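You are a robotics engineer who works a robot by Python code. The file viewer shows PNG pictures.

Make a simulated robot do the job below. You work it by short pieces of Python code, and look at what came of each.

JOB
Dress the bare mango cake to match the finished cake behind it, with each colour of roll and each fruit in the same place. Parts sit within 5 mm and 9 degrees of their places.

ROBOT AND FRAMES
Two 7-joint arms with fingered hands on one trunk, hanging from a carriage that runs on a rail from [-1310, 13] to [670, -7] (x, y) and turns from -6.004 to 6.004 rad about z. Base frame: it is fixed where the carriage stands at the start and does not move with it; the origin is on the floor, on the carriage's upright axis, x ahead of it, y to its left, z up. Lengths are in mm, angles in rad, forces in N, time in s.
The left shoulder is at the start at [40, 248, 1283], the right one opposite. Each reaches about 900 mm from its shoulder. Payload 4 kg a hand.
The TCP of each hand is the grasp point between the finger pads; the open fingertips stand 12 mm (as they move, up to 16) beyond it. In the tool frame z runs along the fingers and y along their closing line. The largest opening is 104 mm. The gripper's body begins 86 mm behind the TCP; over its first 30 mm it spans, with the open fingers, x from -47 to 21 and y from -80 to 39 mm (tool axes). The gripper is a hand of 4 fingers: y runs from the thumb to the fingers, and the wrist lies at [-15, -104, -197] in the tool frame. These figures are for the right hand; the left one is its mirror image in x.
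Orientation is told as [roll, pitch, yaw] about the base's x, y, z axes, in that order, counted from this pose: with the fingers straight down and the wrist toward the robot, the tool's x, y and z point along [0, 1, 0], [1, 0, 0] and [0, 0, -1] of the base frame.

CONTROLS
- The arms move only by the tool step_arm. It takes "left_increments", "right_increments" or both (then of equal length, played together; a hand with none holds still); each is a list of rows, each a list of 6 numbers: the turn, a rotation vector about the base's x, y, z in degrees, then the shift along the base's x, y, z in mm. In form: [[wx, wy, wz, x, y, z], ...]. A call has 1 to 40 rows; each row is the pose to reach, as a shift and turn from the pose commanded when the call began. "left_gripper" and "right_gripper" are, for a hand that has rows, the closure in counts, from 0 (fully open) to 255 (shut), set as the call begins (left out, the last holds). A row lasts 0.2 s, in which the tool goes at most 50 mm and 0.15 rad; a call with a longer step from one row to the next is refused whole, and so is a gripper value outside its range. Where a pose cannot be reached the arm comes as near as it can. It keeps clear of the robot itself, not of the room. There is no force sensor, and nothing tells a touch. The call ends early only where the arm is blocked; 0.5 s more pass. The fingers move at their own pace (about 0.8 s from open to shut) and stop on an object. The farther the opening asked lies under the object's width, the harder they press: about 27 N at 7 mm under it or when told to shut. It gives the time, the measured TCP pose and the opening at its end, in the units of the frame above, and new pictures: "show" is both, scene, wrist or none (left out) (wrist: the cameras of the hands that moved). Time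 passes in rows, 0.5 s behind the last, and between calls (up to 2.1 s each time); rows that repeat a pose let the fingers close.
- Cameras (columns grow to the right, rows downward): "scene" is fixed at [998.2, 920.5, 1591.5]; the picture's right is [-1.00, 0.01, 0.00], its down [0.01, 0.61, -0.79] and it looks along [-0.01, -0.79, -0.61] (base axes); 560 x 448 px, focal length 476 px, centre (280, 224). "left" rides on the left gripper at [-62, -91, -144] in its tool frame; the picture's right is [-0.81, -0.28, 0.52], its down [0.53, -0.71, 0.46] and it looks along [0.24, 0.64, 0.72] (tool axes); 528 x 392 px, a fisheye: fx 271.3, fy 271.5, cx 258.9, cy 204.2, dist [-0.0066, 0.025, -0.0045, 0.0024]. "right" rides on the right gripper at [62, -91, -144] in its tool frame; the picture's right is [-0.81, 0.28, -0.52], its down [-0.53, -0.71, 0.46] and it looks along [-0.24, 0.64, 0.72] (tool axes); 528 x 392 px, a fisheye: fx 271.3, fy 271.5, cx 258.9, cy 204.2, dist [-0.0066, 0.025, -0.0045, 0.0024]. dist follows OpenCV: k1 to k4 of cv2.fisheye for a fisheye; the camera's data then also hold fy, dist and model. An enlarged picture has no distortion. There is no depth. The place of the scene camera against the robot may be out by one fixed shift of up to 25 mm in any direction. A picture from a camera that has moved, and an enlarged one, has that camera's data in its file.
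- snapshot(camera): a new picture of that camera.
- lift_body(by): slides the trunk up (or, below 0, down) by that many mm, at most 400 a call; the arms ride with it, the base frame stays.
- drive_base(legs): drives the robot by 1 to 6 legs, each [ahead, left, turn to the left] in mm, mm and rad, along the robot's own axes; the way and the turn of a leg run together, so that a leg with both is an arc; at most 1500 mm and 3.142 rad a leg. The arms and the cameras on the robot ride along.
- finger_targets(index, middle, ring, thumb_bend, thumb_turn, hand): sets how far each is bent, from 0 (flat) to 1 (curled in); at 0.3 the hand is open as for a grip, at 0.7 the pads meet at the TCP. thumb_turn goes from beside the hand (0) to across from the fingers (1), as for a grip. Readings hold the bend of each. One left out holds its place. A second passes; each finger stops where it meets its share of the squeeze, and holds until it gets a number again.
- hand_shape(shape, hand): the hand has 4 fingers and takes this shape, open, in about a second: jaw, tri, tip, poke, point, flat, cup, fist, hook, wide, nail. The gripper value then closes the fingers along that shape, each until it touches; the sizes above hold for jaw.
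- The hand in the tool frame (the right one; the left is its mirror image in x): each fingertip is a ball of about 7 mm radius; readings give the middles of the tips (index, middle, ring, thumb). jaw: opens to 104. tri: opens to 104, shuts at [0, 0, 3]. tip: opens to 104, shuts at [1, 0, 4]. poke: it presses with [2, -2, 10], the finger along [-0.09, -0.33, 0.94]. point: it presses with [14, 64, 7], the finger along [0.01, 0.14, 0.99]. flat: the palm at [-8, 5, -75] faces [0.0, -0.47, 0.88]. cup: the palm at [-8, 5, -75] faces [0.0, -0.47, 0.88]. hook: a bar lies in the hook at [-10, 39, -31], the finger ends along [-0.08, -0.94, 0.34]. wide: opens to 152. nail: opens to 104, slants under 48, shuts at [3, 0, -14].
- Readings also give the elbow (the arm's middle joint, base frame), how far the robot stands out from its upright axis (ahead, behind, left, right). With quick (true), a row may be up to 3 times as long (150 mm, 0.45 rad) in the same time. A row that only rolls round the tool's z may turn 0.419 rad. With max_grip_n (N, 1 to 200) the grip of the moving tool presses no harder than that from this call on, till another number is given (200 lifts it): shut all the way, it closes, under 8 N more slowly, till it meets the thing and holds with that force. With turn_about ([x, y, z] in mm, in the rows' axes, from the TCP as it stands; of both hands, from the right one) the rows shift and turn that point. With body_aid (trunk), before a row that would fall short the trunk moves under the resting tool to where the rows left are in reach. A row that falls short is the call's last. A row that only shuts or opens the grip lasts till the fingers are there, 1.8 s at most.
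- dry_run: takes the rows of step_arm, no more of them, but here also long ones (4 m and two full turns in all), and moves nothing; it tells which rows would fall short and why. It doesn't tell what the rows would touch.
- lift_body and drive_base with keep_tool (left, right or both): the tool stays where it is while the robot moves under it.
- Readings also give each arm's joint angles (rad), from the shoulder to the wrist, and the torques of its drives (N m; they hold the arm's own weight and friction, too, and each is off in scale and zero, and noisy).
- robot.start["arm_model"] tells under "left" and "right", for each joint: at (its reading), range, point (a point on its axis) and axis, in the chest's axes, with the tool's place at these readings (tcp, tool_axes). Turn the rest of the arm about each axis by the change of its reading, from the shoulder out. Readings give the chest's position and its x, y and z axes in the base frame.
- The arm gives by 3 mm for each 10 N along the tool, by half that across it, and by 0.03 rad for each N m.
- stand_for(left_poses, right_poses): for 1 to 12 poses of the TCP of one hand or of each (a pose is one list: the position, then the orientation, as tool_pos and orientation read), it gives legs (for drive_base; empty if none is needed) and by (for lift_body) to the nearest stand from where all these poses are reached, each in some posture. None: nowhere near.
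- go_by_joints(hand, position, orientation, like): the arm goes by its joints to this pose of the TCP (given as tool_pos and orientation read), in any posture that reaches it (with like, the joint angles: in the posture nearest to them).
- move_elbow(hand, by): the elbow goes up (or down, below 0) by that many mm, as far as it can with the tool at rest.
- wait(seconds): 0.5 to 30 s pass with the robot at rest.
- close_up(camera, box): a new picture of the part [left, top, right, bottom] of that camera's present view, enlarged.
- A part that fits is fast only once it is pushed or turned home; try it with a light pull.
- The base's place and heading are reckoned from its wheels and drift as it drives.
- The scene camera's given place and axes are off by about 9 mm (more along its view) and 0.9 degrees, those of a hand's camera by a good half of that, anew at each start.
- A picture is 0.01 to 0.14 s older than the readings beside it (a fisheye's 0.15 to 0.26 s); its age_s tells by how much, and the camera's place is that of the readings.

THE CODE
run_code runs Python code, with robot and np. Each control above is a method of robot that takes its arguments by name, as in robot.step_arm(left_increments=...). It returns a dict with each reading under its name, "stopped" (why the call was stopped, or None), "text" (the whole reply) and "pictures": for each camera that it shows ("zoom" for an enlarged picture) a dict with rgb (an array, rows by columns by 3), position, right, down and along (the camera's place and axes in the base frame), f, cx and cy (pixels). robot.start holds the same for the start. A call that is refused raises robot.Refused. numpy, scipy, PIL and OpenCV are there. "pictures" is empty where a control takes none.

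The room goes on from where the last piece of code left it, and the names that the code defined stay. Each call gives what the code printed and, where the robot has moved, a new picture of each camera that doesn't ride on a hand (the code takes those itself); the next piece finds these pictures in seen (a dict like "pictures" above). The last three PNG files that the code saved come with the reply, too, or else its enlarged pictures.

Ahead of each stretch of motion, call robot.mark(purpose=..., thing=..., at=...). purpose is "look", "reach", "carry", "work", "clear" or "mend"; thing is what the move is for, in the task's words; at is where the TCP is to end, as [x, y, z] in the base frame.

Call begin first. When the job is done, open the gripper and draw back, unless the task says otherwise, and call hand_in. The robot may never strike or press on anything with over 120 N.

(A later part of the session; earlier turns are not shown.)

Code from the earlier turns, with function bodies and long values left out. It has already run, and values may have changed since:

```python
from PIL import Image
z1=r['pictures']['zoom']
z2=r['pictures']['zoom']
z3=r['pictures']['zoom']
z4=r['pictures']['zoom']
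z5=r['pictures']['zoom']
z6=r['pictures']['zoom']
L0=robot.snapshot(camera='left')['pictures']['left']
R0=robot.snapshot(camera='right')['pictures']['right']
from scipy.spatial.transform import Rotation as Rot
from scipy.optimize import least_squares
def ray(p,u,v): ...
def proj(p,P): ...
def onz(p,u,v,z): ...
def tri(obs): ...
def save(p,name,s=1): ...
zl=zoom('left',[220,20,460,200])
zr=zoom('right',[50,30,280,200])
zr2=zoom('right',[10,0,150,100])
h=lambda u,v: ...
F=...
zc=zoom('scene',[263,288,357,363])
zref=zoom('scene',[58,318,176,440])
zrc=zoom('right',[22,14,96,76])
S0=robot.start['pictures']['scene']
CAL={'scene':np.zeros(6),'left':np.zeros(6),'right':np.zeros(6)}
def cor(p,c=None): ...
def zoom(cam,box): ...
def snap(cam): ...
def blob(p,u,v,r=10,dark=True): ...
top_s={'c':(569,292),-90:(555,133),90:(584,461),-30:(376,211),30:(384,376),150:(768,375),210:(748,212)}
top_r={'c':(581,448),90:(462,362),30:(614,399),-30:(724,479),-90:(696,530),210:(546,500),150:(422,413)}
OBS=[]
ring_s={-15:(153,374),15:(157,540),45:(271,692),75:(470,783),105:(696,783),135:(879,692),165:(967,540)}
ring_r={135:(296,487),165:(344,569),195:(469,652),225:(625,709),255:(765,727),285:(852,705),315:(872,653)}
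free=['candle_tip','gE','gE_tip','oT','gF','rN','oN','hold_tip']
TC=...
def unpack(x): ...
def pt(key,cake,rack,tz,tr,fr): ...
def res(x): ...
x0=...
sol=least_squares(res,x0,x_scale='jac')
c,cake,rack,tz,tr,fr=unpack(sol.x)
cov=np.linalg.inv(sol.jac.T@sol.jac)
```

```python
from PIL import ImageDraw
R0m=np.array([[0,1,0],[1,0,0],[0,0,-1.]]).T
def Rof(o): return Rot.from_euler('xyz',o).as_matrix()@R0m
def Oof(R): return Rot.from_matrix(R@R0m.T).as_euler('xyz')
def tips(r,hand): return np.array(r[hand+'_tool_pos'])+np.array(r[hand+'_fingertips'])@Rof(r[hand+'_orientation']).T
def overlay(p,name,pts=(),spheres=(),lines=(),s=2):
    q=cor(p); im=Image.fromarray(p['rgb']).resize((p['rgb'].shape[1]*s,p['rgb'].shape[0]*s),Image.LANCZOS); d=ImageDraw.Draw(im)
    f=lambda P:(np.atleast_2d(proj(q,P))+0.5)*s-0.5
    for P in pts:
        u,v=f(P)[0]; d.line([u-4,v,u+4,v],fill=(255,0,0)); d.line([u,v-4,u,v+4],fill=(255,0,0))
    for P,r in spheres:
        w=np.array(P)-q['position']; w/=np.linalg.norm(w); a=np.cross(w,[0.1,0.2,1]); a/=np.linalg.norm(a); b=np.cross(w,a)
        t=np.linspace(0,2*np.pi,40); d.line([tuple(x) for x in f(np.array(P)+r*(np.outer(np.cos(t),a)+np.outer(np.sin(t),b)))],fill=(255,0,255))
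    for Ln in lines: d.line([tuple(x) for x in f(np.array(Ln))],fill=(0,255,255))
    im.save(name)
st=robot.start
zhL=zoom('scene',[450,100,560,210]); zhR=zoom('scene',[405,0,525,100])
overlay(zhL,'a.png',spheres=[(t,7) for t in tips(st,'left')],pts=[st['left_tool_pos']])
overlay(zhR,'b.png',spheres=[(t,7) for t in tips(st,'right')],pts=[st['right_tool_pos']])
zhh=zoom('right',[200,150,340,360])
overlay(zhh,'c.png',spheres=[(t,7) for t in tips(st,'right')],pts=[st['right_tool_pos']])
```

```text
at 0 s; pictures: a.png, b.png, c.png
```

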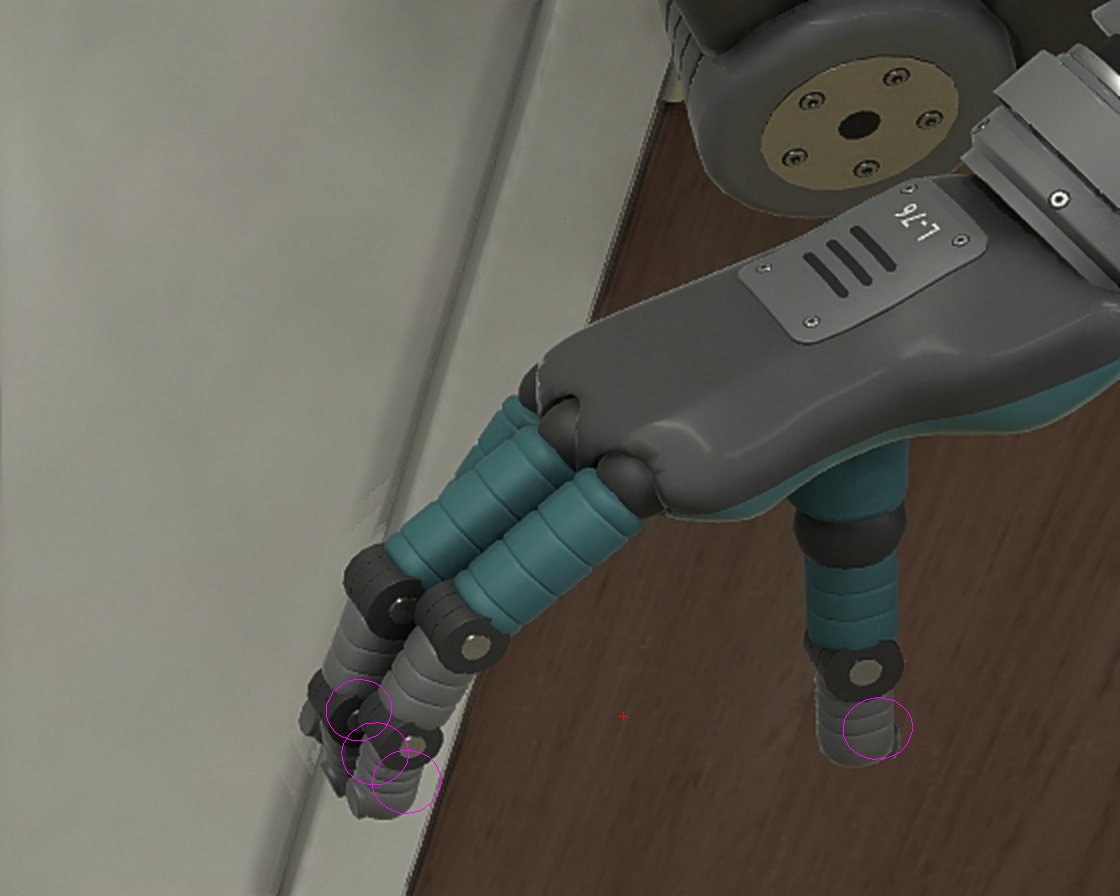

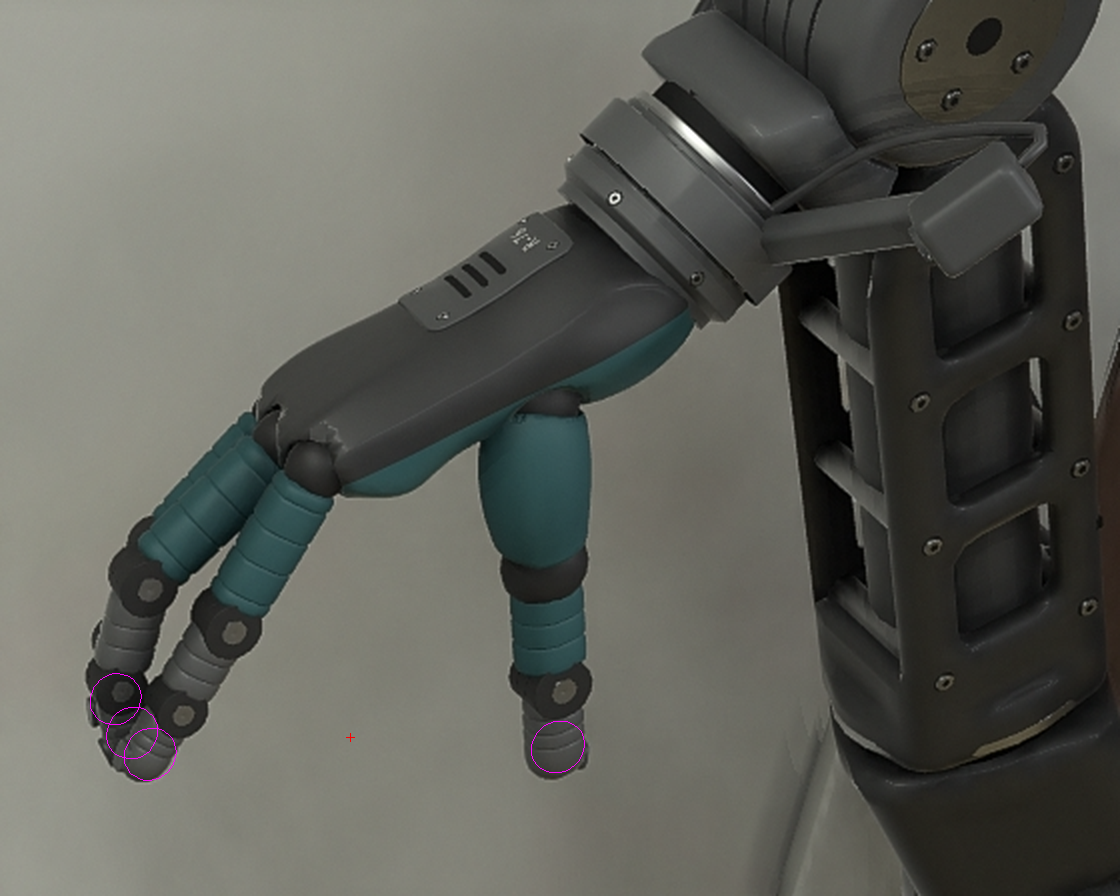

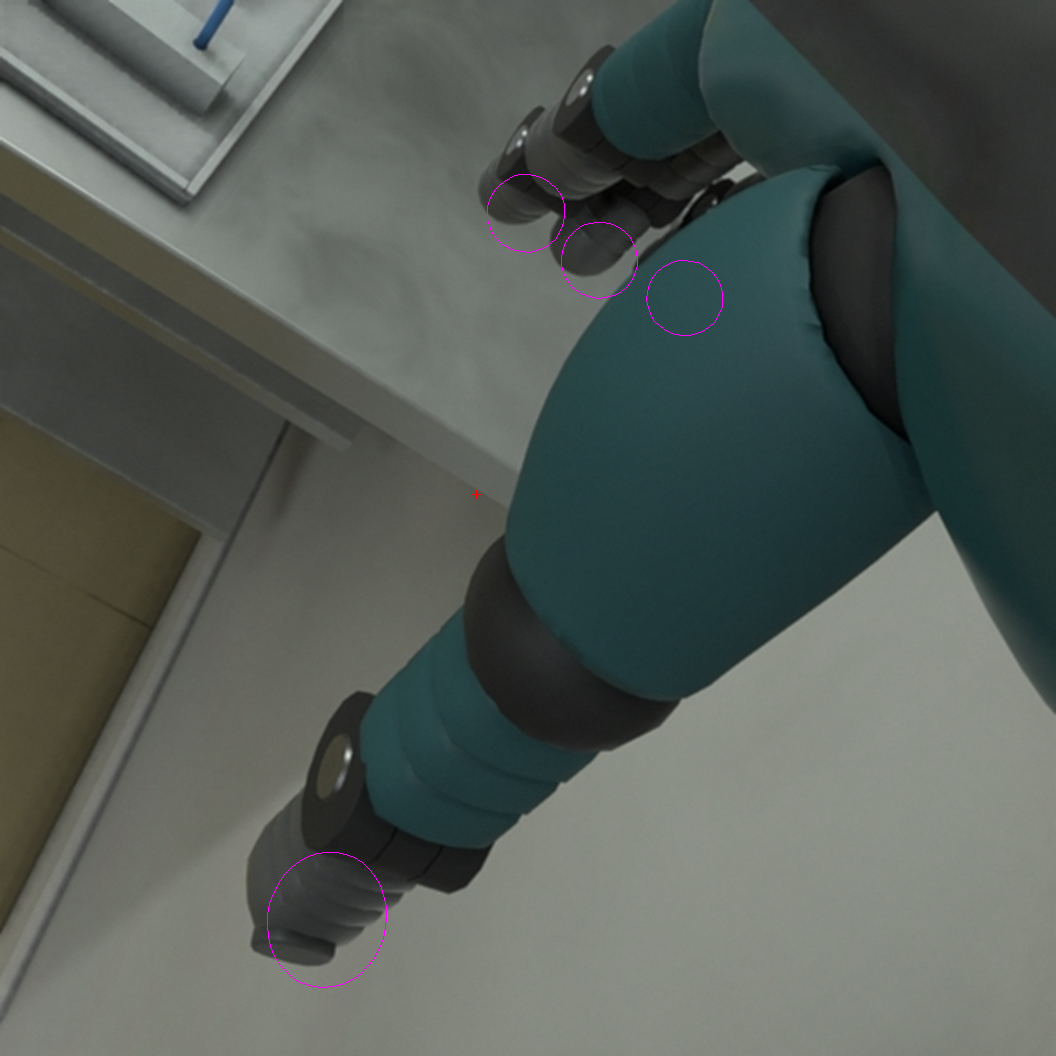

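```python
TIPO=[]
tl=tips(st,'left'); trr=tips(st,'right')
TIPO+=[(zhL,tl[3],*h(856,728),2.0),(zhL,tl[2],*h(385,786),2.0),(zhR,trr[3],*h(555,749),2.0),(zhR,trr[0],*h(147,756),2.0),
       (zhh,trr[0],*h(516,188),3.0),(zhh,trr[1],*h(587,240),3.0),(zhh,trr[3],*h(318,893),6.0)]
def res2(x):
    c,*s=unpack(x); r=list(res(x))
    for p,P,u,v,sg in TIPO: r+=list((proj(cor(p,c[p['cam']]),P)-[u,v])/sg)
    return np.array(r)
sol=least_squares(res2,sol.x,x_scale='jac'); c,cake,rack,tz,tr,fr=unpack(sol.x)
print('rms',np.sqrt(np.mean(sol.fun**2)),sol.fun[-14:])
for k in c: print(k,np.degrees(c[k][:3]),c[k][3:]); CAL[k]=c[k].copy()
print('cake',cake,np.degrees(cake[3])); print('rack',rack,np.degrees(rack[3])); print(tz,tr)
for k,v in zip(free,fr): print(k,v)
cov=np.linalg.inv(sol.jac.T@sol.jac); print('sd cake',np.sqrt(np.diag(cov))[18:25])
zl2=zoom('left',[345,85,420,155]); zr3=zoom('right',[115,110,190,175]); zs2=zoom('scene',[183,183,303,279])
save(zl2,'a.png',2); save(zr3,'b.png',2); save(zs2,'c.png',2)
```

```text
rms 0.4201627745060055 [ 0.71  0.59  0.68 -0.9  -0.61  0.18 -0.42  0.13  0.23  1.    0.53  0.22 -0.52 -1.  ]
scene [ 0.68  0.67 -0.74] [  7.32  -4.91 -14.59]
left [ 0.07  0.08 -0.28] [ 4.55  1.93 -2.19]
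right [ 0.21 -0.08 -0.39] [ 1.22  2.64 -2.05]
cake [915.4  324.3  941.42   0.    33.96  66.13 903.64] 0.25491845010794606
rack [882.1  158.15 895.68  -0.07  45.89] -4.00294918018424
873.0243158760609 [[1186.66  175.15]
 [ 829.6   197.15]
 [ 802.34 -195.6 ]
 [1159.95 -220.3 ]]
candle_tip [ 859.37 -162.03  933.03]
gE [783.92 -35.92 869.47]
gE_tip [781.67 -70.08 869.29]
oT [838.63 -34.28 878.19]
gF [1123.25 -261.39  870.45]
rN [1131.45  213.54  870.19]
oN [1126.96  292.13  870.04]
hold_tip [805.3  -55.27 892.96]
sd cake [1.81 1.5  1.15 0.   0.13 0.26 1.21]
at 0 s; pictures: a.png, b.png, c.png
```

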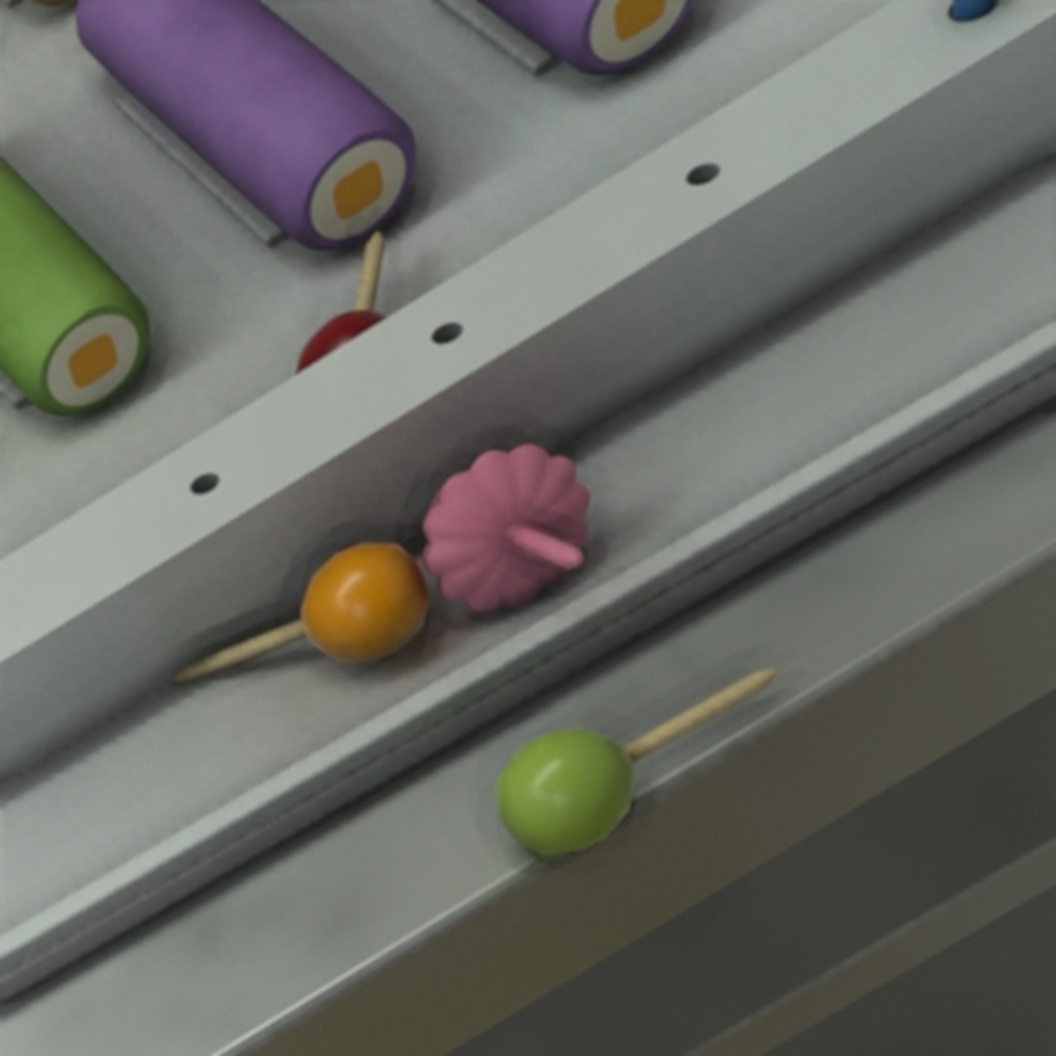

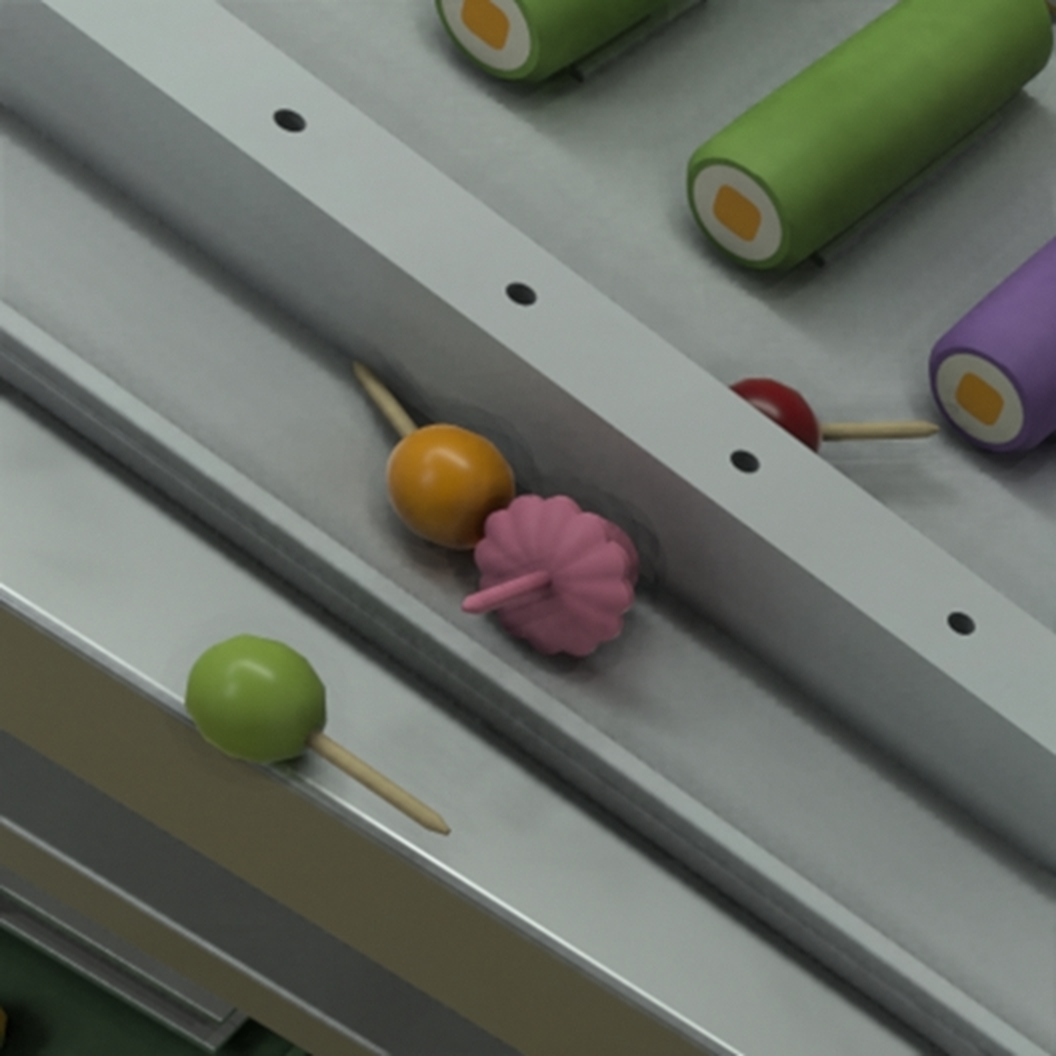

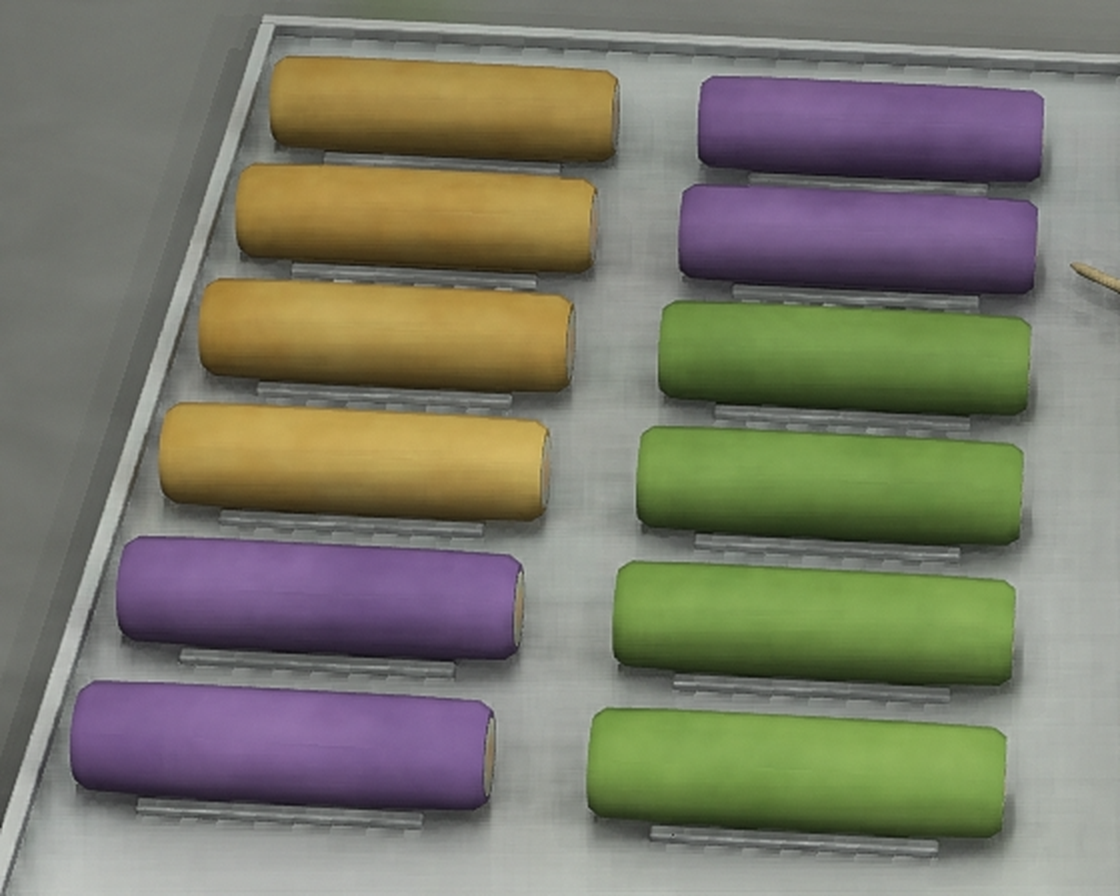

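```python
def T(*obs): return tri([(cor(p),u,v) for p,u,v in obs])
def Z(p,u,v,z): return onz(cor(p),u,v,z)
fl=[(222,744),(290,700),(362,654),(439,605),(520,552),(607,498)]; frr=[(448,468),(524,528),(599,583),(670,638),(738,690),(805,741)]
bl=[(178,656),(238,616),(301,572),(366,525),(435,479),(508,427)]; br=[(573,418),(638,471),(701,521),(761,570),(820,616),(877,662)]
for a,b in zip(fl+bl,frr+br): print(*T((zl,*h(*a)),(zr,*h(*b))))
print('front green0 ends',Z(zs2,*h(1004,783),881),Z(zs2,*h(592,763),881))
print('back purple0 ends',Z(zs2,*h(488,756),881),Z(zs2,*h(80,737),881))
print('back y5 ends',Z(zs2,*h(616,117),881),Z(zs2,*h(277,102),881))
def size(p,px,P): q=cor(p); return px*np.dot(np.array(P)-q['position'],q['along'])/q['f']
print('roll dia',size(zs2,(831-717)/2,[985,125,881]),'fruit',size(z5,66,[1127,292,870]),size(z4,50,[784,-36,870]),'socket',size(zc,196/2,[898,388,903]),'hole',size(zc,29.5/2,[915,324,941]))
print('oT',T((z4,284,343),(zl2,*h(365,602)),(zr3,*h(451,486))),T((zl2,*h(175,681)),(zr3,*h(355,363))))
print('gE',T((z4,418,358),(zl2,*h(565,792)),(zr3,*h(256,699))),T((z4,412,307),(zl2,*h(775,673)),(zr3,*h(450,832))))
print('rT',Z(z4,146,297,878),T((z4,74,265),(zl2,*h(378,232)),(zr3,*h(938,429))))
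print('holder tip',T((z4,366,283),(zl2,*h(580,559)),(zr3,*h(463,607))),'root',T((z4,305,299),(zl2,*h(513,537)),(zr3,*h(547,579))))
print('rN tip',T((z5,204,120),(zr,*h(551,354))),'oN tip',T((z5,217,269),(zr,*h(412,202))),'gF tip',T((z6,144,71),(zr,*h(1021,713))))
print('edge',Z(zl2,*h(220,1050),860),Z(zl2,*h(1050,548),860),Z(zr3,*h(5,590),860),Z(zr3,*h(740,1052),860))
print('rack edges',Z(z4,180,330,895.7),Z(z4,242,330,895.7),Z(z4,181,104,895.7),Z(z3,391,289,895.7))
# finished cake
tops=[(422,132),(577,93),(718,115),(814,194),(835,313),(775,447),(638,557),(462,608),(301,581),(208,486),(205,354),(286,226)]
cols=list('GYPGGPYGYPPY')
for zt in (965,970,975):
    P=np.array([Z(zref,*h(*t),zt) for t in tops]); cc=P.mean(0); print(zt,cc,np.linalg.norm(P-cc,axis=1).mean())
print(T((zref,*h(835,313)),(zrc,*h(848,43))),T((zref,*h(814,194)),(zrc,*h(953,112))))
print([(c_,int(round(np.degrees(np.arctan2(*(p-cc)[[1,0]]))%360))) for c_,p in zip(cols,P)])
fp=[(450,306),(608,264),(701,346),(637,476),(470,524),(378,436)]
P=np.array([Z(zref,*h(*t),952) for t in fp]); cc=P.mean(0); print(cc,np.linalg.norm(P-cc,axis=1).mean())
print([(c_,int(round(np.degrees(np.arctan2(*(p-cc)[[1,0]]))%360))) for c_,p in zip(['red','or','gr','red','gr','or'],P)])
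```

```text
[944.45 132.5  881.76] [0.1, 0.1]
[940.48  76.99 881.38] [0.7, 0.7]
[938.03  21.51 880.91] [0.1, 0.1]
[934.01 -34.47 880.65] [0.1, 0.1]
[929.59 -90.08 881.55] [0.0, 0.0]
[ 926.98 -146.58  879.85] [0.5, 0.5]
[1070.47  125.43  880.26] [0.1, 0.1]
[1066.73   69.3   879.36] [0.2, 0.2]
[1061.4    12.69  880.81] [0.4, 0.4]
[1056.16  -43.16  882.29] [0.4, 0.4]
[1053.23  -98.63  881.6 ] [0.6, 0.6]
[1048.59 -154.72  882.65] [0.2, 0.2]
front green0 ends [945.38 132.72 881.  ] [1044.98  126.28  881.  ]
back purple0 ends [1070.26  123.94  881.  ] [1169.64  117.8   881.  ]
back y5 ends [1050.5  -155.03  881.  ] [1150.06 -161.53  881.  ]
roll dia 27.649897553487772 fruit 20.54275750153372 19.966552179424337 socket 29.59310929747054 hole 4.598502396984397
oT (array([838.55, -34.77, 877.56]), [0.2, 0.2, 0.3]) (array([858.53,  -5.71, 867.46]), [0.2, 0.2])
gE (array([784.02, -35.91, 869.43]), [0.2, 0.3, 0.3]) (array([782.09, -71.56, 868.85]), [0.5, 0.3, 0.7])
rT [891.45 -64.36 878.  ] (array([919.75, -87.78, 877.12]), [0.2, 0.1, 0.2])
holder tip (array([805.07, -55.12, 893.02]), [0.5, 0.4, 0.2]) root (array([828.41, -57.62, 882.19]), [0.5, 0.9, 0.9])
rN tip (array([1146.09,  188.31,  864.22]), [1.9, 1.9]) oN tip (array([1126.73,  292.12,  906.23]), [0.1, 0.1]) gF tip (array([1147.57, -286.  ,  860.66]), [0.1, 0.1])
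edge [783.42  31.   860.  ] [ 780.51 -116.44  860.  ] [782.62   5.31 860.  ] [ 782.11 -129.06  860.  ]
rack edges [881.93 -18.56 895.7 ] [857.74 -18.83 895.7 ] [ 870.18 -181.5   895.7 ] [895.12 178.17 895.7 ]
965 [1242.26  455.    965.  ] 66.71563202283195
970 [1240.29  458.71  970.  ] 66.19386357720549
975 [1238.33  462.42  975.  ] 65.67209513157904
(array([1173.55,  455.35,  971.98]), [0.5, 0.5]) (array([1184.65,  423.32,  972.  ]), [0.4, 0.4])
[('G', 304), ('Y', 275), ('P', 245), ('G', 214), ('G', 185), ('P', 155), ('Y', 125), ('G', 95), ('Y', 65), ('P', 35), ('P', 5), ('Y', 335)]
[1239.48  460.09  952.  ] 33.929128538131614
[('red', 320), ('or', 260), ('gr', 200), ('red', 140), ('gr', 80), ('or', 20)]
at 0 s; pictures: none, as the robot has not moved
```

```python
AM=robot.start['arm_model']
def rotm(a,t):
    a=np.asarray(a,float); a=a/np.linalg.norm(a); K=np.array([[0,-a[2],a[1]],[a[2],0,-a[0]],[-a[1],a[0],0]])
    return np.eye(3)+np.sin(t)*K+(1-np.cos(t))*K@K
def fk(hand,q):
    m=AM[hand]; R=np.eye(3); t=np.zeros(3); pts=[]; axs=[]
    for i in range(7):
        p=np.array(m['point'][i]); a=np.array(m['axis'][i]); pts.append(R@p+t); axs.append(R@a)
        Ri=rotm(a,q[i]-m['at'][i]); t=t+R@(p-Ri@p); R=R@Ri
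    return R@np.array(m['tcp'])+t, R@np.array(m['tool_axes']).T, np.array(pts), np.array(axs)
def ik(hand,P,R,q0,it=60,center=0.3):
    m=AM[hand]; rg=np.array(m['range']); q=np.array(q0,float); mid=rg.mean(1); hw=(rg[:,1]-rg[:,0])/2
    for k in range(it):
        p,Rr,pts,axs=fk(hand,q)
        e=np.r_[(P-p)/200,Rot.from_matrix(R@Rr.T).as_rotvec()]
        J=np.vstack([np.cross(axs,p-pts).T/200,axs.T])
        Jp=J.T@np.linalg.inv(J@J.T+2e-3*np.eye(6))
        u=(q-mid)/hw; g=-center*u**5/hw*(k<it-8)
        dq=Jp@e+(np.eye(7)-np.linalg.pinv(J)@J)@g
        dq*=min(1,0.4/max(np.abs(dq).max(),1e-9)); q=np.clip(q+dq,rg[:,0],rg[:,1])
    p,Rr,pts,axs=fk(hand,q)
    err=np.linalg.norm(P-p)+200*np.linalg.norm(Rot.from_matrix(R@Rr.T).as_rotvec())
    return q,err,np.minimum(q-rg[:,0],rg[:,1]-q).min(),pts
def Rz(d): return rotm([0,0,1],np.radians(d))
def Rx(d): return rotm([1,0,0],np.radians(d))
def Ry(d): return rotm([0,1,0],np.radians(d))
def HL(yaw,tilt): return Rz(yaw)@Rx(tilt)@R0m   # left hand: tilt>0 index side down; fingers point to heading yaw+90
for hand in('left','right'):
    p,R,pts,axs=fk(hand,st[hand+'_joint angles']); print(p+st['chest position'],np.linalg.norm(np.diff(pts,axis=0),axis=1))
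poses={
'roll f0':([958,132,881],HL(86,-40)),'roll f5':([940,-147,881],HL(86,-40)),'roll b0':([1083,124,881],HL(86,-40)),'roll b5':([1063,-156,881],HL(86,-40)),
'alt f0':([1032,127,881],HL(-94,-40)),'alt b5':([1137,-161,881],HL(-94,-40)),
'place0':([915,324,980],HL(0,50)),'place45':([915,324,980],HL(45,50)),'place-45':([915,324,980],HL(-45,50)),'place86':([915,324,980],HL(86,50)),
'gF':([1123,-261,870],HL(45,-30)),'gE':([784,-36,870],HL(-3,-40)),'rN':([1131,213,870],HL(30,-35)),'oT':([838,-35,878],HL(130,-10)),'oT2':([838,-35,878],HL(-50,10)),
'rT':([891,-64,878],HL(80,0)),'rT2':([891,-64,878],HL(-100,0)),'candle':([860,-162,920],HL(0,0)),'candleP':([915,324,990],HL(0,0))}
qs=np.array(st['left_joint angles'])
for bx,zs,th in[(450,1283,0),(520,1283,0),(520,1400,0),(600,1400,0),(520,1400,-15),(450,1400,-15),(520,1480,-15)]:
    out=[]
    for k,(P,R) in poses.items():
        q,err,mg,pts=ik('left',Rz(-th)@(np.array(P,float)-[bx,0,zs]),Rz(-th)@R,qs)
        out.append('%s:%s'%(k,'%.2f'%mg if err<2 else 'X'))
    print(bx,zs,th,' '.join(out))
```

```text
[ 569.35  183.08 1128.01] [ 71.8   97.37 229.1  116.59 239.08  55.06]
[ 563.54 -240.5  1172.68] [ 71.8   97.3  229.27 116.63 238.97  54.98]
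450 1283 0 roll f0:0.37 roll f5:X roll b0:0.36 roll b5:X alt f0:X alt b5:X place0:0.33 place45:0.13 place-45:0.12 place86:X gF:X gE:0.32 rN:0.67 oT:X oT2:0.45 rT:X rT2:0.69 candle:0.27 candleP:0.26
520 1283 0 roll f0:0.37 roll f5:X roll b0:0.36 roll b5:X alt f0:0.20 alt b5:X place0:0.13 place45:0.12 place-45:X place86:X gF:X gE:0.21 rN:0.71 oT:X oT2:0.30 rT:X rT2:0.72 candle:0.22 candleP:0.05
520 1400 0 roll f0:0.41 roll f5:X roll b0:0.36 roll b5:X alt f0:X alt b5:X place0:0.39 place45:0.21 place-45:0.23 place86:X gF:X gE:0.57 rN:0.64 oT:X oT2:0.59 rT:0.01 rT2:0.68 candle:0.30 candleP:0.24
600 1400 0 roll f0:0.44 roll f5:X roll b0:0.38 roll b5:X alt f0:0.36 alt b5:X place0:0.22 place45:0.22 place-45:0.11 place86:X gF:X gE:0.45 rN:0.67 oT:X oT2:0.47 rT:0.02 rT2:0.74 candle:0.29 candleP:0.06
520 1400 -15 roll f0:0.42 roll f5:0.04 roll b0:0.41 roll b5:X alt f0:0.30 alt b5:X place0:0.24 place45:0.22 place-45:0.12 place86:0.02 gF:X gE:0.44 rN:0.68 oT:X oT2:0.46 rT:0.00 rT2:0.77 candle:0.39 candleP:0.12
450 1400 -15 roll f0:0.42 roll f5:0.04 roll b0:0.41 roll b5:X alt f0:X alt b5:X place0:0.39 place45:0.24 place-45:0.26 place86:0.09 gF:X gE:0.55 rN:0.68 oT:X oT2:0.56 rT:0.03 rT2:0.81 candle:0.43 candleP:0.28
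520 1480 -15 roll f0:0.30 roll f5:X roll b0:0.36 roll b5:X alt f0:X alt b5:X place0:0.49 place45:0.28 place-45:0.23 place86:0.09 gF:X gE:0.52 rN:0.64 oT:X oT2:0.72 rT:0.16 rT2:0.79 candle:0.41 candleP:0.32
at 0 s; pictures: none, as the robot has not moved
```

```python
robot.mark(purpose='reach',thing='fruits on picks',at=[784,-36,870])
r=robot.hand_shape(shape='tip',hand='left')
r=robot.hand_shape(shape='tip',hand='right')
print(r['text'])
zhL2=zoom('scene',[450,100,560,210]); zhR2=zoom('scene',[405,0,525,100])
overlay(zhL2,'a.png',spheres=[(t,7) for t in tips(r,'left')],pts=[r['left_tool_pos']])
overlay(zhR2,'b.png',spheres=[(t,7) for t in tips(r,'right')],pts=[r['right_tool_pos']])
zhh2=zoom('left',[170,130,340,360])
overlay(zhh2,'c.png',spheres=[(t,7) for t in tips(r,'left')],pts=[r['left_tool_pos']])
r1=r
```

```text
t: 1.8
left_tool_pos: [568.8, 184.1, 1128.4]
left_orientation: [0.0, -0.002, 0.0]
left_width: 104.1
left_shape: tip
left_bend: [0.3, 0.93, 0.95, 0.3, 0.97]
left_fingertips: [[-1.1, 58.2, 2.2], [9.6, -3.8, -47.1], [25.1, -6.3, -54.5], [-0.5, -60.7, 1.4]]
left_joint angles: [0.674, 0.161, -0.236, 1.955, 0.175, -1.941, 0.297]
left_joint torques: [13.93, 0.35, 3.01, 5.44, -0.21, 0.5, 0.05]
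left_elbow: [265.6, 295.1, 1051.3]
right_tool_pos: [562.9, -240.7, 1171.0]
right_orientation: [0.0, 0.001, -0.002]
right_width: 103.0
right_shape: tip
right_bend: [0.31, 0.9, 0.92, 0.3, 0.97]
right_fingertips: [[0.8, 58.1, 3.0], [-9.1, -4.0, -42.1], [-24.6, -6.8, -50.3], [0.6, -59.1, 1.9]]
right_joint angles: [0.763, 0.3, -0.166, 1.963, 0.349, -2.009, 0.29]
right_joint torques: [16.54, 1.19, 3.33, 4.99, 0.13, 0.64, -0.27]
right_elbow: [278.5, -339.3, 1077.8]
trunk travel left (down, up): [-405.0, 358.0]
robot x, y, heading: [1.7, -2.6, 0.001]
stands out: [637.0, 94.0, 355.0, 406.0]
chest position: [0.6, -0.8, 1283.4]
chest axes: [[1.0, 0.0, 0.0], [0.0, 1.0, 0.0], [0.0, 0.0, 1.0]]
at 2 s; pictures: scene, a.png, b.png, c.png
```

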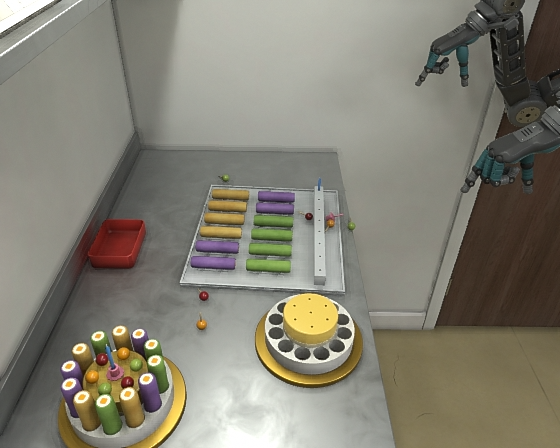

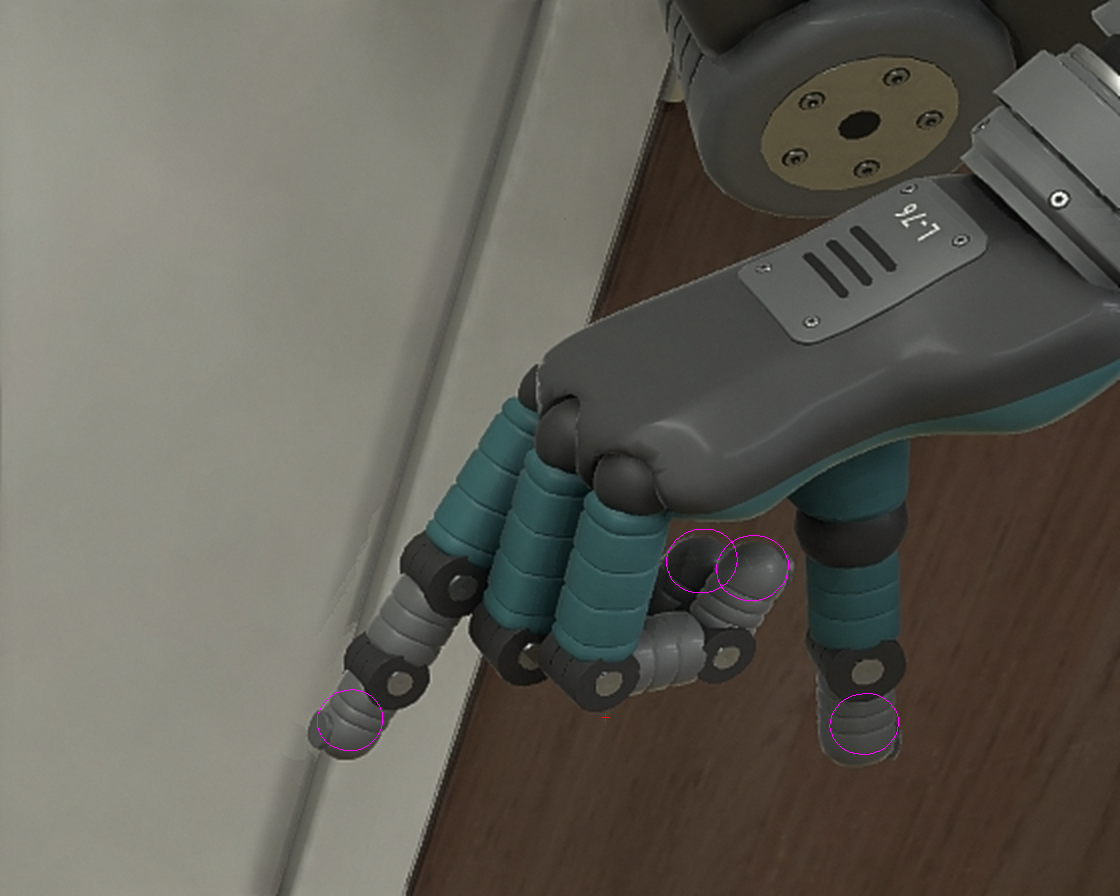

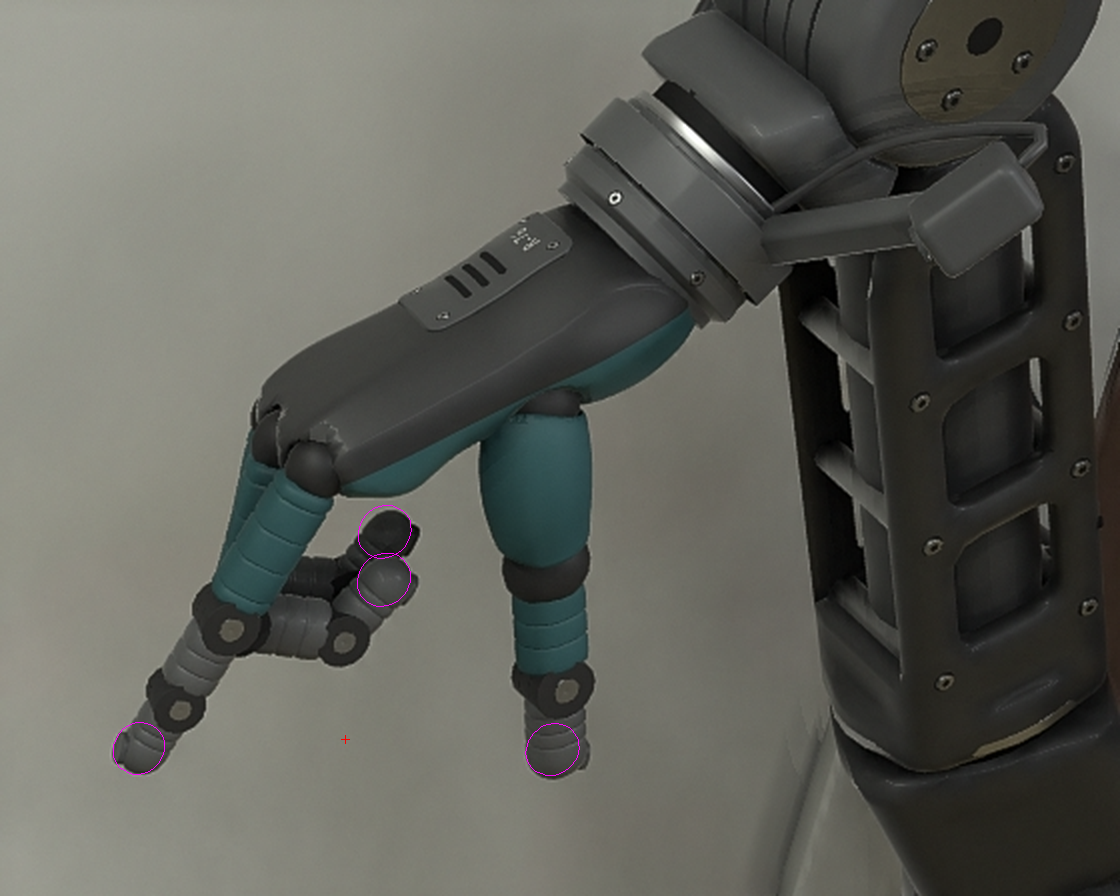

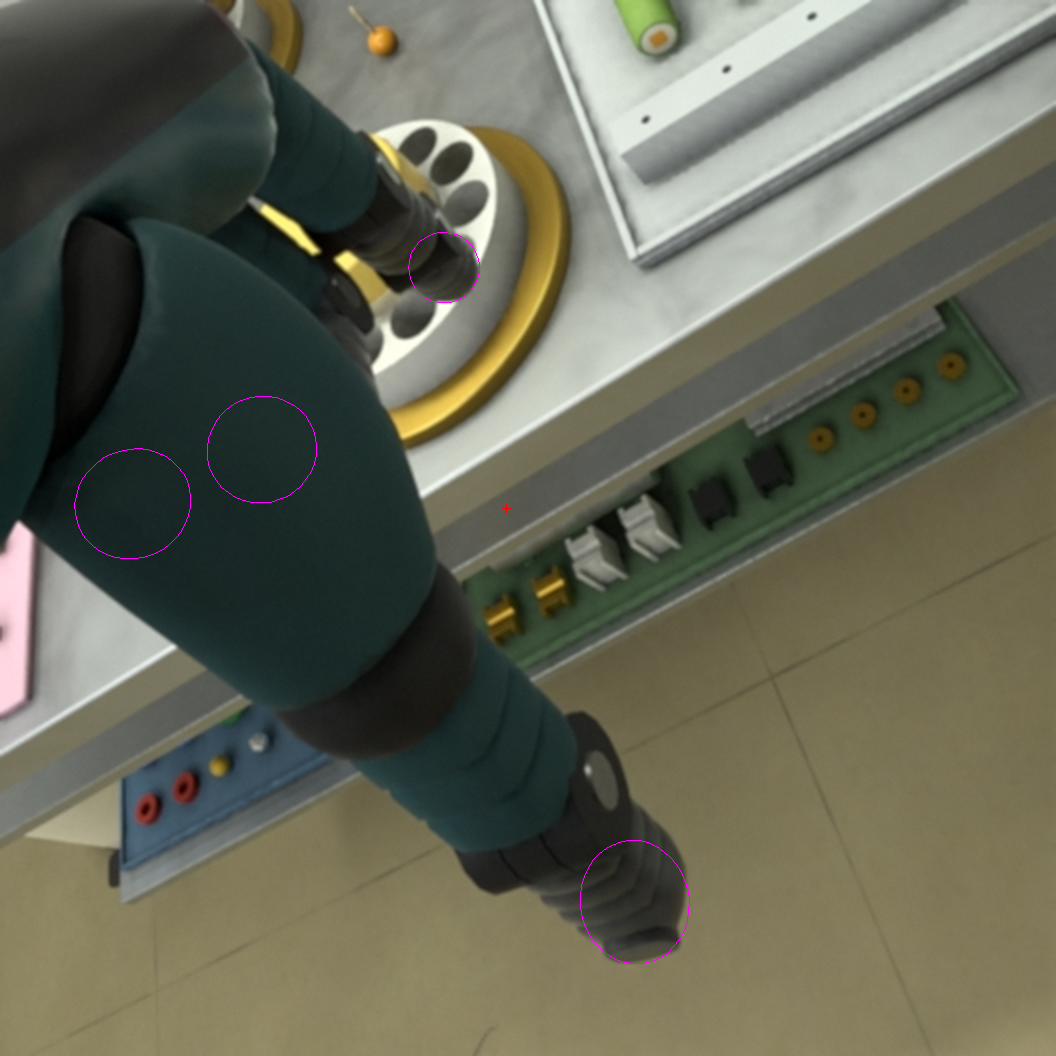

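```python
def toolray(p,u,v,r,hand):
    o,d=ray(cor(p),u,v); R=Rof(r[hand+'_orientation']); o=R.T@(o-np.array(r[hand+'_tool_pos'])); d=R.T@d
    if hand=='right': o=o*[-1,1,1]; d=d*[-1,1,1]
    return o,d
def tri2(rs):
    A=np.zeros((3,3)); b=np.zeros(3)
    for o,d in rs: M=np.eye(3)-np.outer(d,d); A+=M; b+=M@o
    return np.linalg.solve(A,b)
for n,a,b in [('iPIP',(445,573),(226,621)),('iDIP',(387,672),(176,703)),('iMCP',(540,392),(312,468)),('mMCP',(563,433),(280,437)),('rMCP',(625,483),(270,420)),('mPIP',(512,647),(240,620)),('tIP',(856,666),(553,685)),('tMCP',(850,528),(545,572))]:
    print(n,tri2([toolray(zhL2,*h(*a),r1,'left'),toolray(zhR2,*h(*b),r1,'right')]))
for n,a,x in [('rPIP',(590,670),32),('rDIP',(720,650),27)]:
    o,d=toolray(zhL2,*h(*a),r1,'left'); print(n,o+d*(x-o[0])/d[0])
for n,a,x in [('mDIP',(341,637),10),('tCMC',(550,415),0),('cam',(975,210),-66),('cam low',(950,277),-75),('ring',(665,215),15)]:
    o,d=toolray(zhR2,*h(*a),r1,'right'); print(n,o+d*(x-o[0])/d[0])
# shelf on the wall
print('shelf',T((R0,*h(800,42)),(L0,*h(135,120))),T((R0,*h(880,12)),(L0,*h(40,112))))
print('wall',Z(S0,140,150,860),Z(S0,30,380,860))
for u,v in[(0,57),(97,0),(0,82),(103,12)]:
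    o,d=ray(cor(S0),u,v); print([ (o+d*(x-o[0])/d[0]) for x in(1150,1200,1250)])
```

```text
iPIP [ -6.34  43.45 -34.66]
iDIP [ -2.88  51.54 -10.39]
iMCP [-12.57  31.27 -77.71]
mMCP [  8.91  34.51 -79.27]
rMCP [ 30.47  30.17 -78.29]
mPIP [ 13.71  33.22 -27.91]
tIP [  0.04 -54.03 -15.45]
tMCP [ -3.91 -42.7  -48.61]
rPIP [ 32.    25.19 -32.58]
rDIP [ 27.    -4.66 -34.94]
mDIP [ 10.     4.09 -25.65]
tCMC [  0.   -35.53 -89.99]
cam [ -66.   -102.67 -160.22]
cam low [ -75.    -97.05 -146.65]
ring [  15.    -59.09 -137.76]
shelf (array([  25.96,  -83.06, 1270.47]), [33.8, 33.8]) (array([ 113.67,  -80.15, 1220.77]), [34.9, 34.9])
wall [1413.97 -445.64  860.  ] [1419.55  413.03  860.  ]
[array([1150.  ,  645.96, 1511.33]), array([1200.  ,  556.94, 1482.1 ]), array([1250.  ,  467.92, 1452.86])]
[array([1150.  ,  459.49, 1502.84]), array([1200.  ,  311.84, 1470.93]), array([1250.  ,  164.19, 1439.02])]
[array([1150.  ,  654.63, 1499.6 ]), array([1200.  ,  568.33, 1466.67]), array([1250.  ,  482.03, 1433.74])]
[array([1150.  ,  449.47, 1490.28]), array([1200.  ,  298.67, 1454.42]), array([1250.  ,  147.88, 1418.56])]
at 2 s; pictures: none, as the robot has not moved
```

```python
def HR(yaw,tilt): return Rz(yaw)@Rx(-tilt)@R0m  # right hand: tilt>0 index side down; fingers point to heading yaw-90
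def H(hand,yaw,tilt): return HL(yaw,tilt) if hand=='left' else HR(yaw,tilt)
PL={
'gE':([784,-36,870],HL(-3,-30)),'rN':([1131,213,870],HL(30,-30)),'oN':([1127,292,870],HL(30,-40)),
'f0':([958,132,881],HL(86,-40)),'b0':([1083,124,881],HL(86,-40)),'f2':([951,21,881],HL(86,-40)),'b2':([1075,12,881],HL(86,-40)),'b3':([1070,-44,881],HL(86,-40)),
'If0':([958,132,881],HL(-94,45)),'If5':([940,-147,881],HL(-94,45)),'Ib5':([1063,-156,881],HL(-94,45)),
'pI_a':([850,307,980],HL(0,50)),'pI_b':([980,341,980],HL(0,50)),'pI_c':([898,388,1020],HL(0,50)),'pI_d':([898,260,950],HL(0,60)),
'pR_a':([850,307,980],HL(30,-45)),'pR_b':([980,341,980],HL(30,-45)),'pV':([915,324,1000],HL(0,0)),'rT':([891,-64,878],HL(-105,0)),'oT':([838,-35,878],HL(-53,0)),'cand':([860,-162,925],HL(-30,0))}
PR={'gF':([1123,-261,870],HR(-135,-30)),'gFI':([1123,-261,870],HR(45,35)),'f3':([947,-35,881],HR(-94,-40)),'b3':([1070,-44,881],HR(-94,-40)),'f5':([940,-147,881],HR(-94,-40)),'b5':([1063,-156,881],HR(-94,-40)),
'hold':([815,-56,889],HR(84,0)),'rT':([910,-80,877],HR(50,0)),'pI':([980,341,980],HR(90,50)),'pI2':([850,341,980],HR(90,50)),'pI60':([915,358,960],HR(60,50)),'pR':([915,358,960],HR(0,-40)),'pR60':([915,358,960],HR(60,-40)),'pV':([915,324,1000],HR(60,0)),'cand':([860,-162,925],HR(0,0))}
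def evalstand(bx,zs,th):
    for hand,PP in(('left',PL),('right',PR)):
        out=[]
        for k,(P,R) in PP.items():
            q,err,mg,pts=ik(hand,Rz(-th)@(np.array(P,float)-[bx,0,zs]),Rz(-th)@R,st[hand+'_joint angles'])
            out.append('%s:%s'%(k,'%d'%(100*mg) if err<2 else 'X'))
        print(bx,zs,th,hand[0],' '.join(out))
for a in[(480,1350,0),(540,1350,0),(540,1420,0),(600,1420,0),(520,1380,10),(560,1420,10)]: evalstand(*a)
```

```text
480 1350 0 l gE:42 rN:65 oN:69 f0:39 b0:36 f2:24 b2:20 b3:8 If0:63 If5:60 Ib5:46 pI_a:21 pI_b:50 pI_c:21 pI_d:50 pR_a:17 pR_b:51 pV:23 rT:66 oT:55 cand:44
480 1350 0 r gF:X gFI:88 f3:20 b3:19 f5:35 b5:34 hold:47 rT:60 pI:2 pI2:7 pI60:X pR:9 pR60:X pV:7 cand:22
540 1350 0 l gE:35 rN:68 oN:70 f0:40 b0:37 f2:25 b2:22 b3:13 If0:48 If5:63 Ib5:53 pI_a:9 pI_b:37 pI_c:5 pI_d:41 pR_a:8 pR_b:36 pV:7 rT:72 oT:42 cand:43
540 1350 0 r gF:20 gFI:86 f3:21 b3:21 f5:36 b5:35 hold:32 rT:43 pI:6 pI2:7 pI60:X pR:11 pR60:2 pV:10 cand:9
540 1420 0 l gE:57 rN:64 oN:69 f0:41 b0:36 f2:26 b2:20 b3:7 If0:70 If5:58 Ib5:45 pI_a:28 pI_b:54 pI_c:22 pI_d:53 pR_a:28 pR_b:54 pV:21 rT:66 oT:61 cand:44
540 1420 0 r gF:4 gFI:88 f3:22 b3:19 f5:37 b5:35 hold:52 rT:63 pI:2 pI2:7 pI60:X pR:8 pR60:X pV:8 cand:28
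600 1420 0 l gE:53 rN:66 oN:70 f0:44 b0:38 f2:28 b2:22 b3:12 If0:58 If5:62 Ib5:51 pI_a:20 pI_b:39 pI_c:11 pI_d:51 pR_a:14 pR_b:43 pV:8 rT:72 oT:52 cand:45
600 1420 0 r gF:21 gFI:88 f3:24 b3:22 f5:36 b5:36 hold:40 rT:50 pI:5 pI2:7 pI60:X pR:10 pR60:4 pV:10 cand:19
520 1380 10 l gE:52 rN:60 oN:64 f0:38 b0:30 f2:21 b2:9 b3:X If0:73 If5:48 Ib5:28 pI_a:29 pI_b:57 pI_c:28 pI_d:53 pR_a:25 pR_b:58 pV:29 rT:53 oT:64 cand:35
520 1380 10 r gF:25 gFI:87 f3:24 b3:26 f5:37 b5:38 hold:35 rT:45 pI:22 pI2:19 pI60:X pR:24 pR60:20 pV:27 cand:12
560 1420 10 l gE:60 rN:60 oN:65 f0:40 b0:31 f2:23 b2:10 b3:X If0:75 If5:49 Ib5:30 pI_a:32 pI_b:60 pI_c:28 pI_d:56 pR_a:31 pR_b:58 pV:26 rT:55 oT:66 cand:37
560 1420 10 r gF:25 gFI:87 f3:24 b3:26 f5:35 b5:38 hold:39 rT:48 pI:19 pI2:16 pI60:X pR:21 pR60:21 pV:26 cand:18
at 2 s; pictures: none, as the robot has not moved
```

```python
def pose(P,R): return [float(x) for x in P]+[float(x) for x in Oof(R)]
lp=[pose(*PL[k]) for k in('gE','rN','oN','If0','If5','Ib5','pI_a','pI_b','pR_a','pR_b','pV','rT')]
rp=[pose(*PR[k]) for k in('gF','hold','rT','pI','pI2','pV','cand')]
for a,b in((lp,rp),(lp,None),(None,rp)):
    try:
        kw={}
        if a: kw['left_poses']=a
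        if b: kw['right_poses']=b
        r=robot.stand_for(**kw); print(r['text'])
    except Exception as e: print(e)
```

```text
legs: [[534.6, -5.3, 0.0], [0.0, 0.0, 0.262]]
by: 100.0
legs: [[367.5, -3.6, 0.0], [0.0, 0.0, -0.262]]
by: -100.0
legs: [[534.6, -5.3, 0.0], [0.0, 0.0, 0.524]]
by: 100.0
at 2 s; pictures: scene
```

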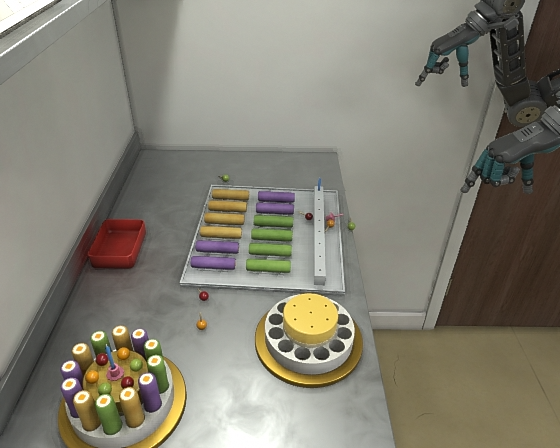

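```python
robot.mark(purpose='reach',thing='fruits beside the tray',at=[1037,320,1128])
r=robot.drive_base(legs=[[534.6,-5.3,0],[0,0,0.262]]); print(r['stopped'])
r=robot.lift_body(by=100,keep_tool='both'); print(r['text']); r2=r
L1=snap('left'); R1=snap('right'); save(L1,'a.png',2); save(R1,'b.png',2)
```

```text
None
t: 7.9
left_tool_pos: [1024.1, 321.5, 1125.9]
left_orientation: [0.0, 0.001, 0.265]
left_width: 104.1
left_shape: tip
left_bend: [0.3, 0.93, 0.95, 0.3, 0.97]
left_fingertips: [[-1.1, 58.2, 2.2], [9.6, -3.8, -47.1], [25.1, -6.3, -54.5], [-0.5, -60.7, 1.4]]
left_joint angles: [0.454, 0.192, -0.257, 1.948, 0.133, -1.712, 0.309]
left_joint torques: [12.93, 0.37, 3.25, 6.45, -0.16, 0.43, 0.04]
left_elbow: [643.0, 343.0, 1106.4]
right_tool_pos: [1128.9, -89.9, 1171.0]
right_orientation: [0.0, -0.001, 0.265]
right_width: 104.1
right_shape: tip
right_bend: [0.3, 0.93, 0.95, 0.3, 0.97]
right_fingertips: [[0.7, 57.4, 1.9], [-9.4, -4.0, -46.6], [-25.2, -6.6, -54.8], [-0.3, -60.1, 1.6]]
right_joint angles: [0.515, 0.325, -0.173, 1.997, 0.3, -1.794, 0.291]
right_joint torques: [15.34, 1.77, 3.73, 6.56, 0.16, 0.52, -0.28]
right_elbow: [824.9, -280.9, 1125.9]
trunk travel left (down, up): [-505.0, 258.0]
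robot x, y, heading: [523.5, -7.1, 0.267]
stands out: [636.0, 94.0, 366.0, 414.0]
chest position: [522.9, -5.3, 1380.5]
chest axes: [[0.9652, 0.2616, 0.0], [-0.2616, 0.9652, 0.0], [0.0, 0.0, 1.0]]
at 8 s; pictures: scene, a.png, b.png
```

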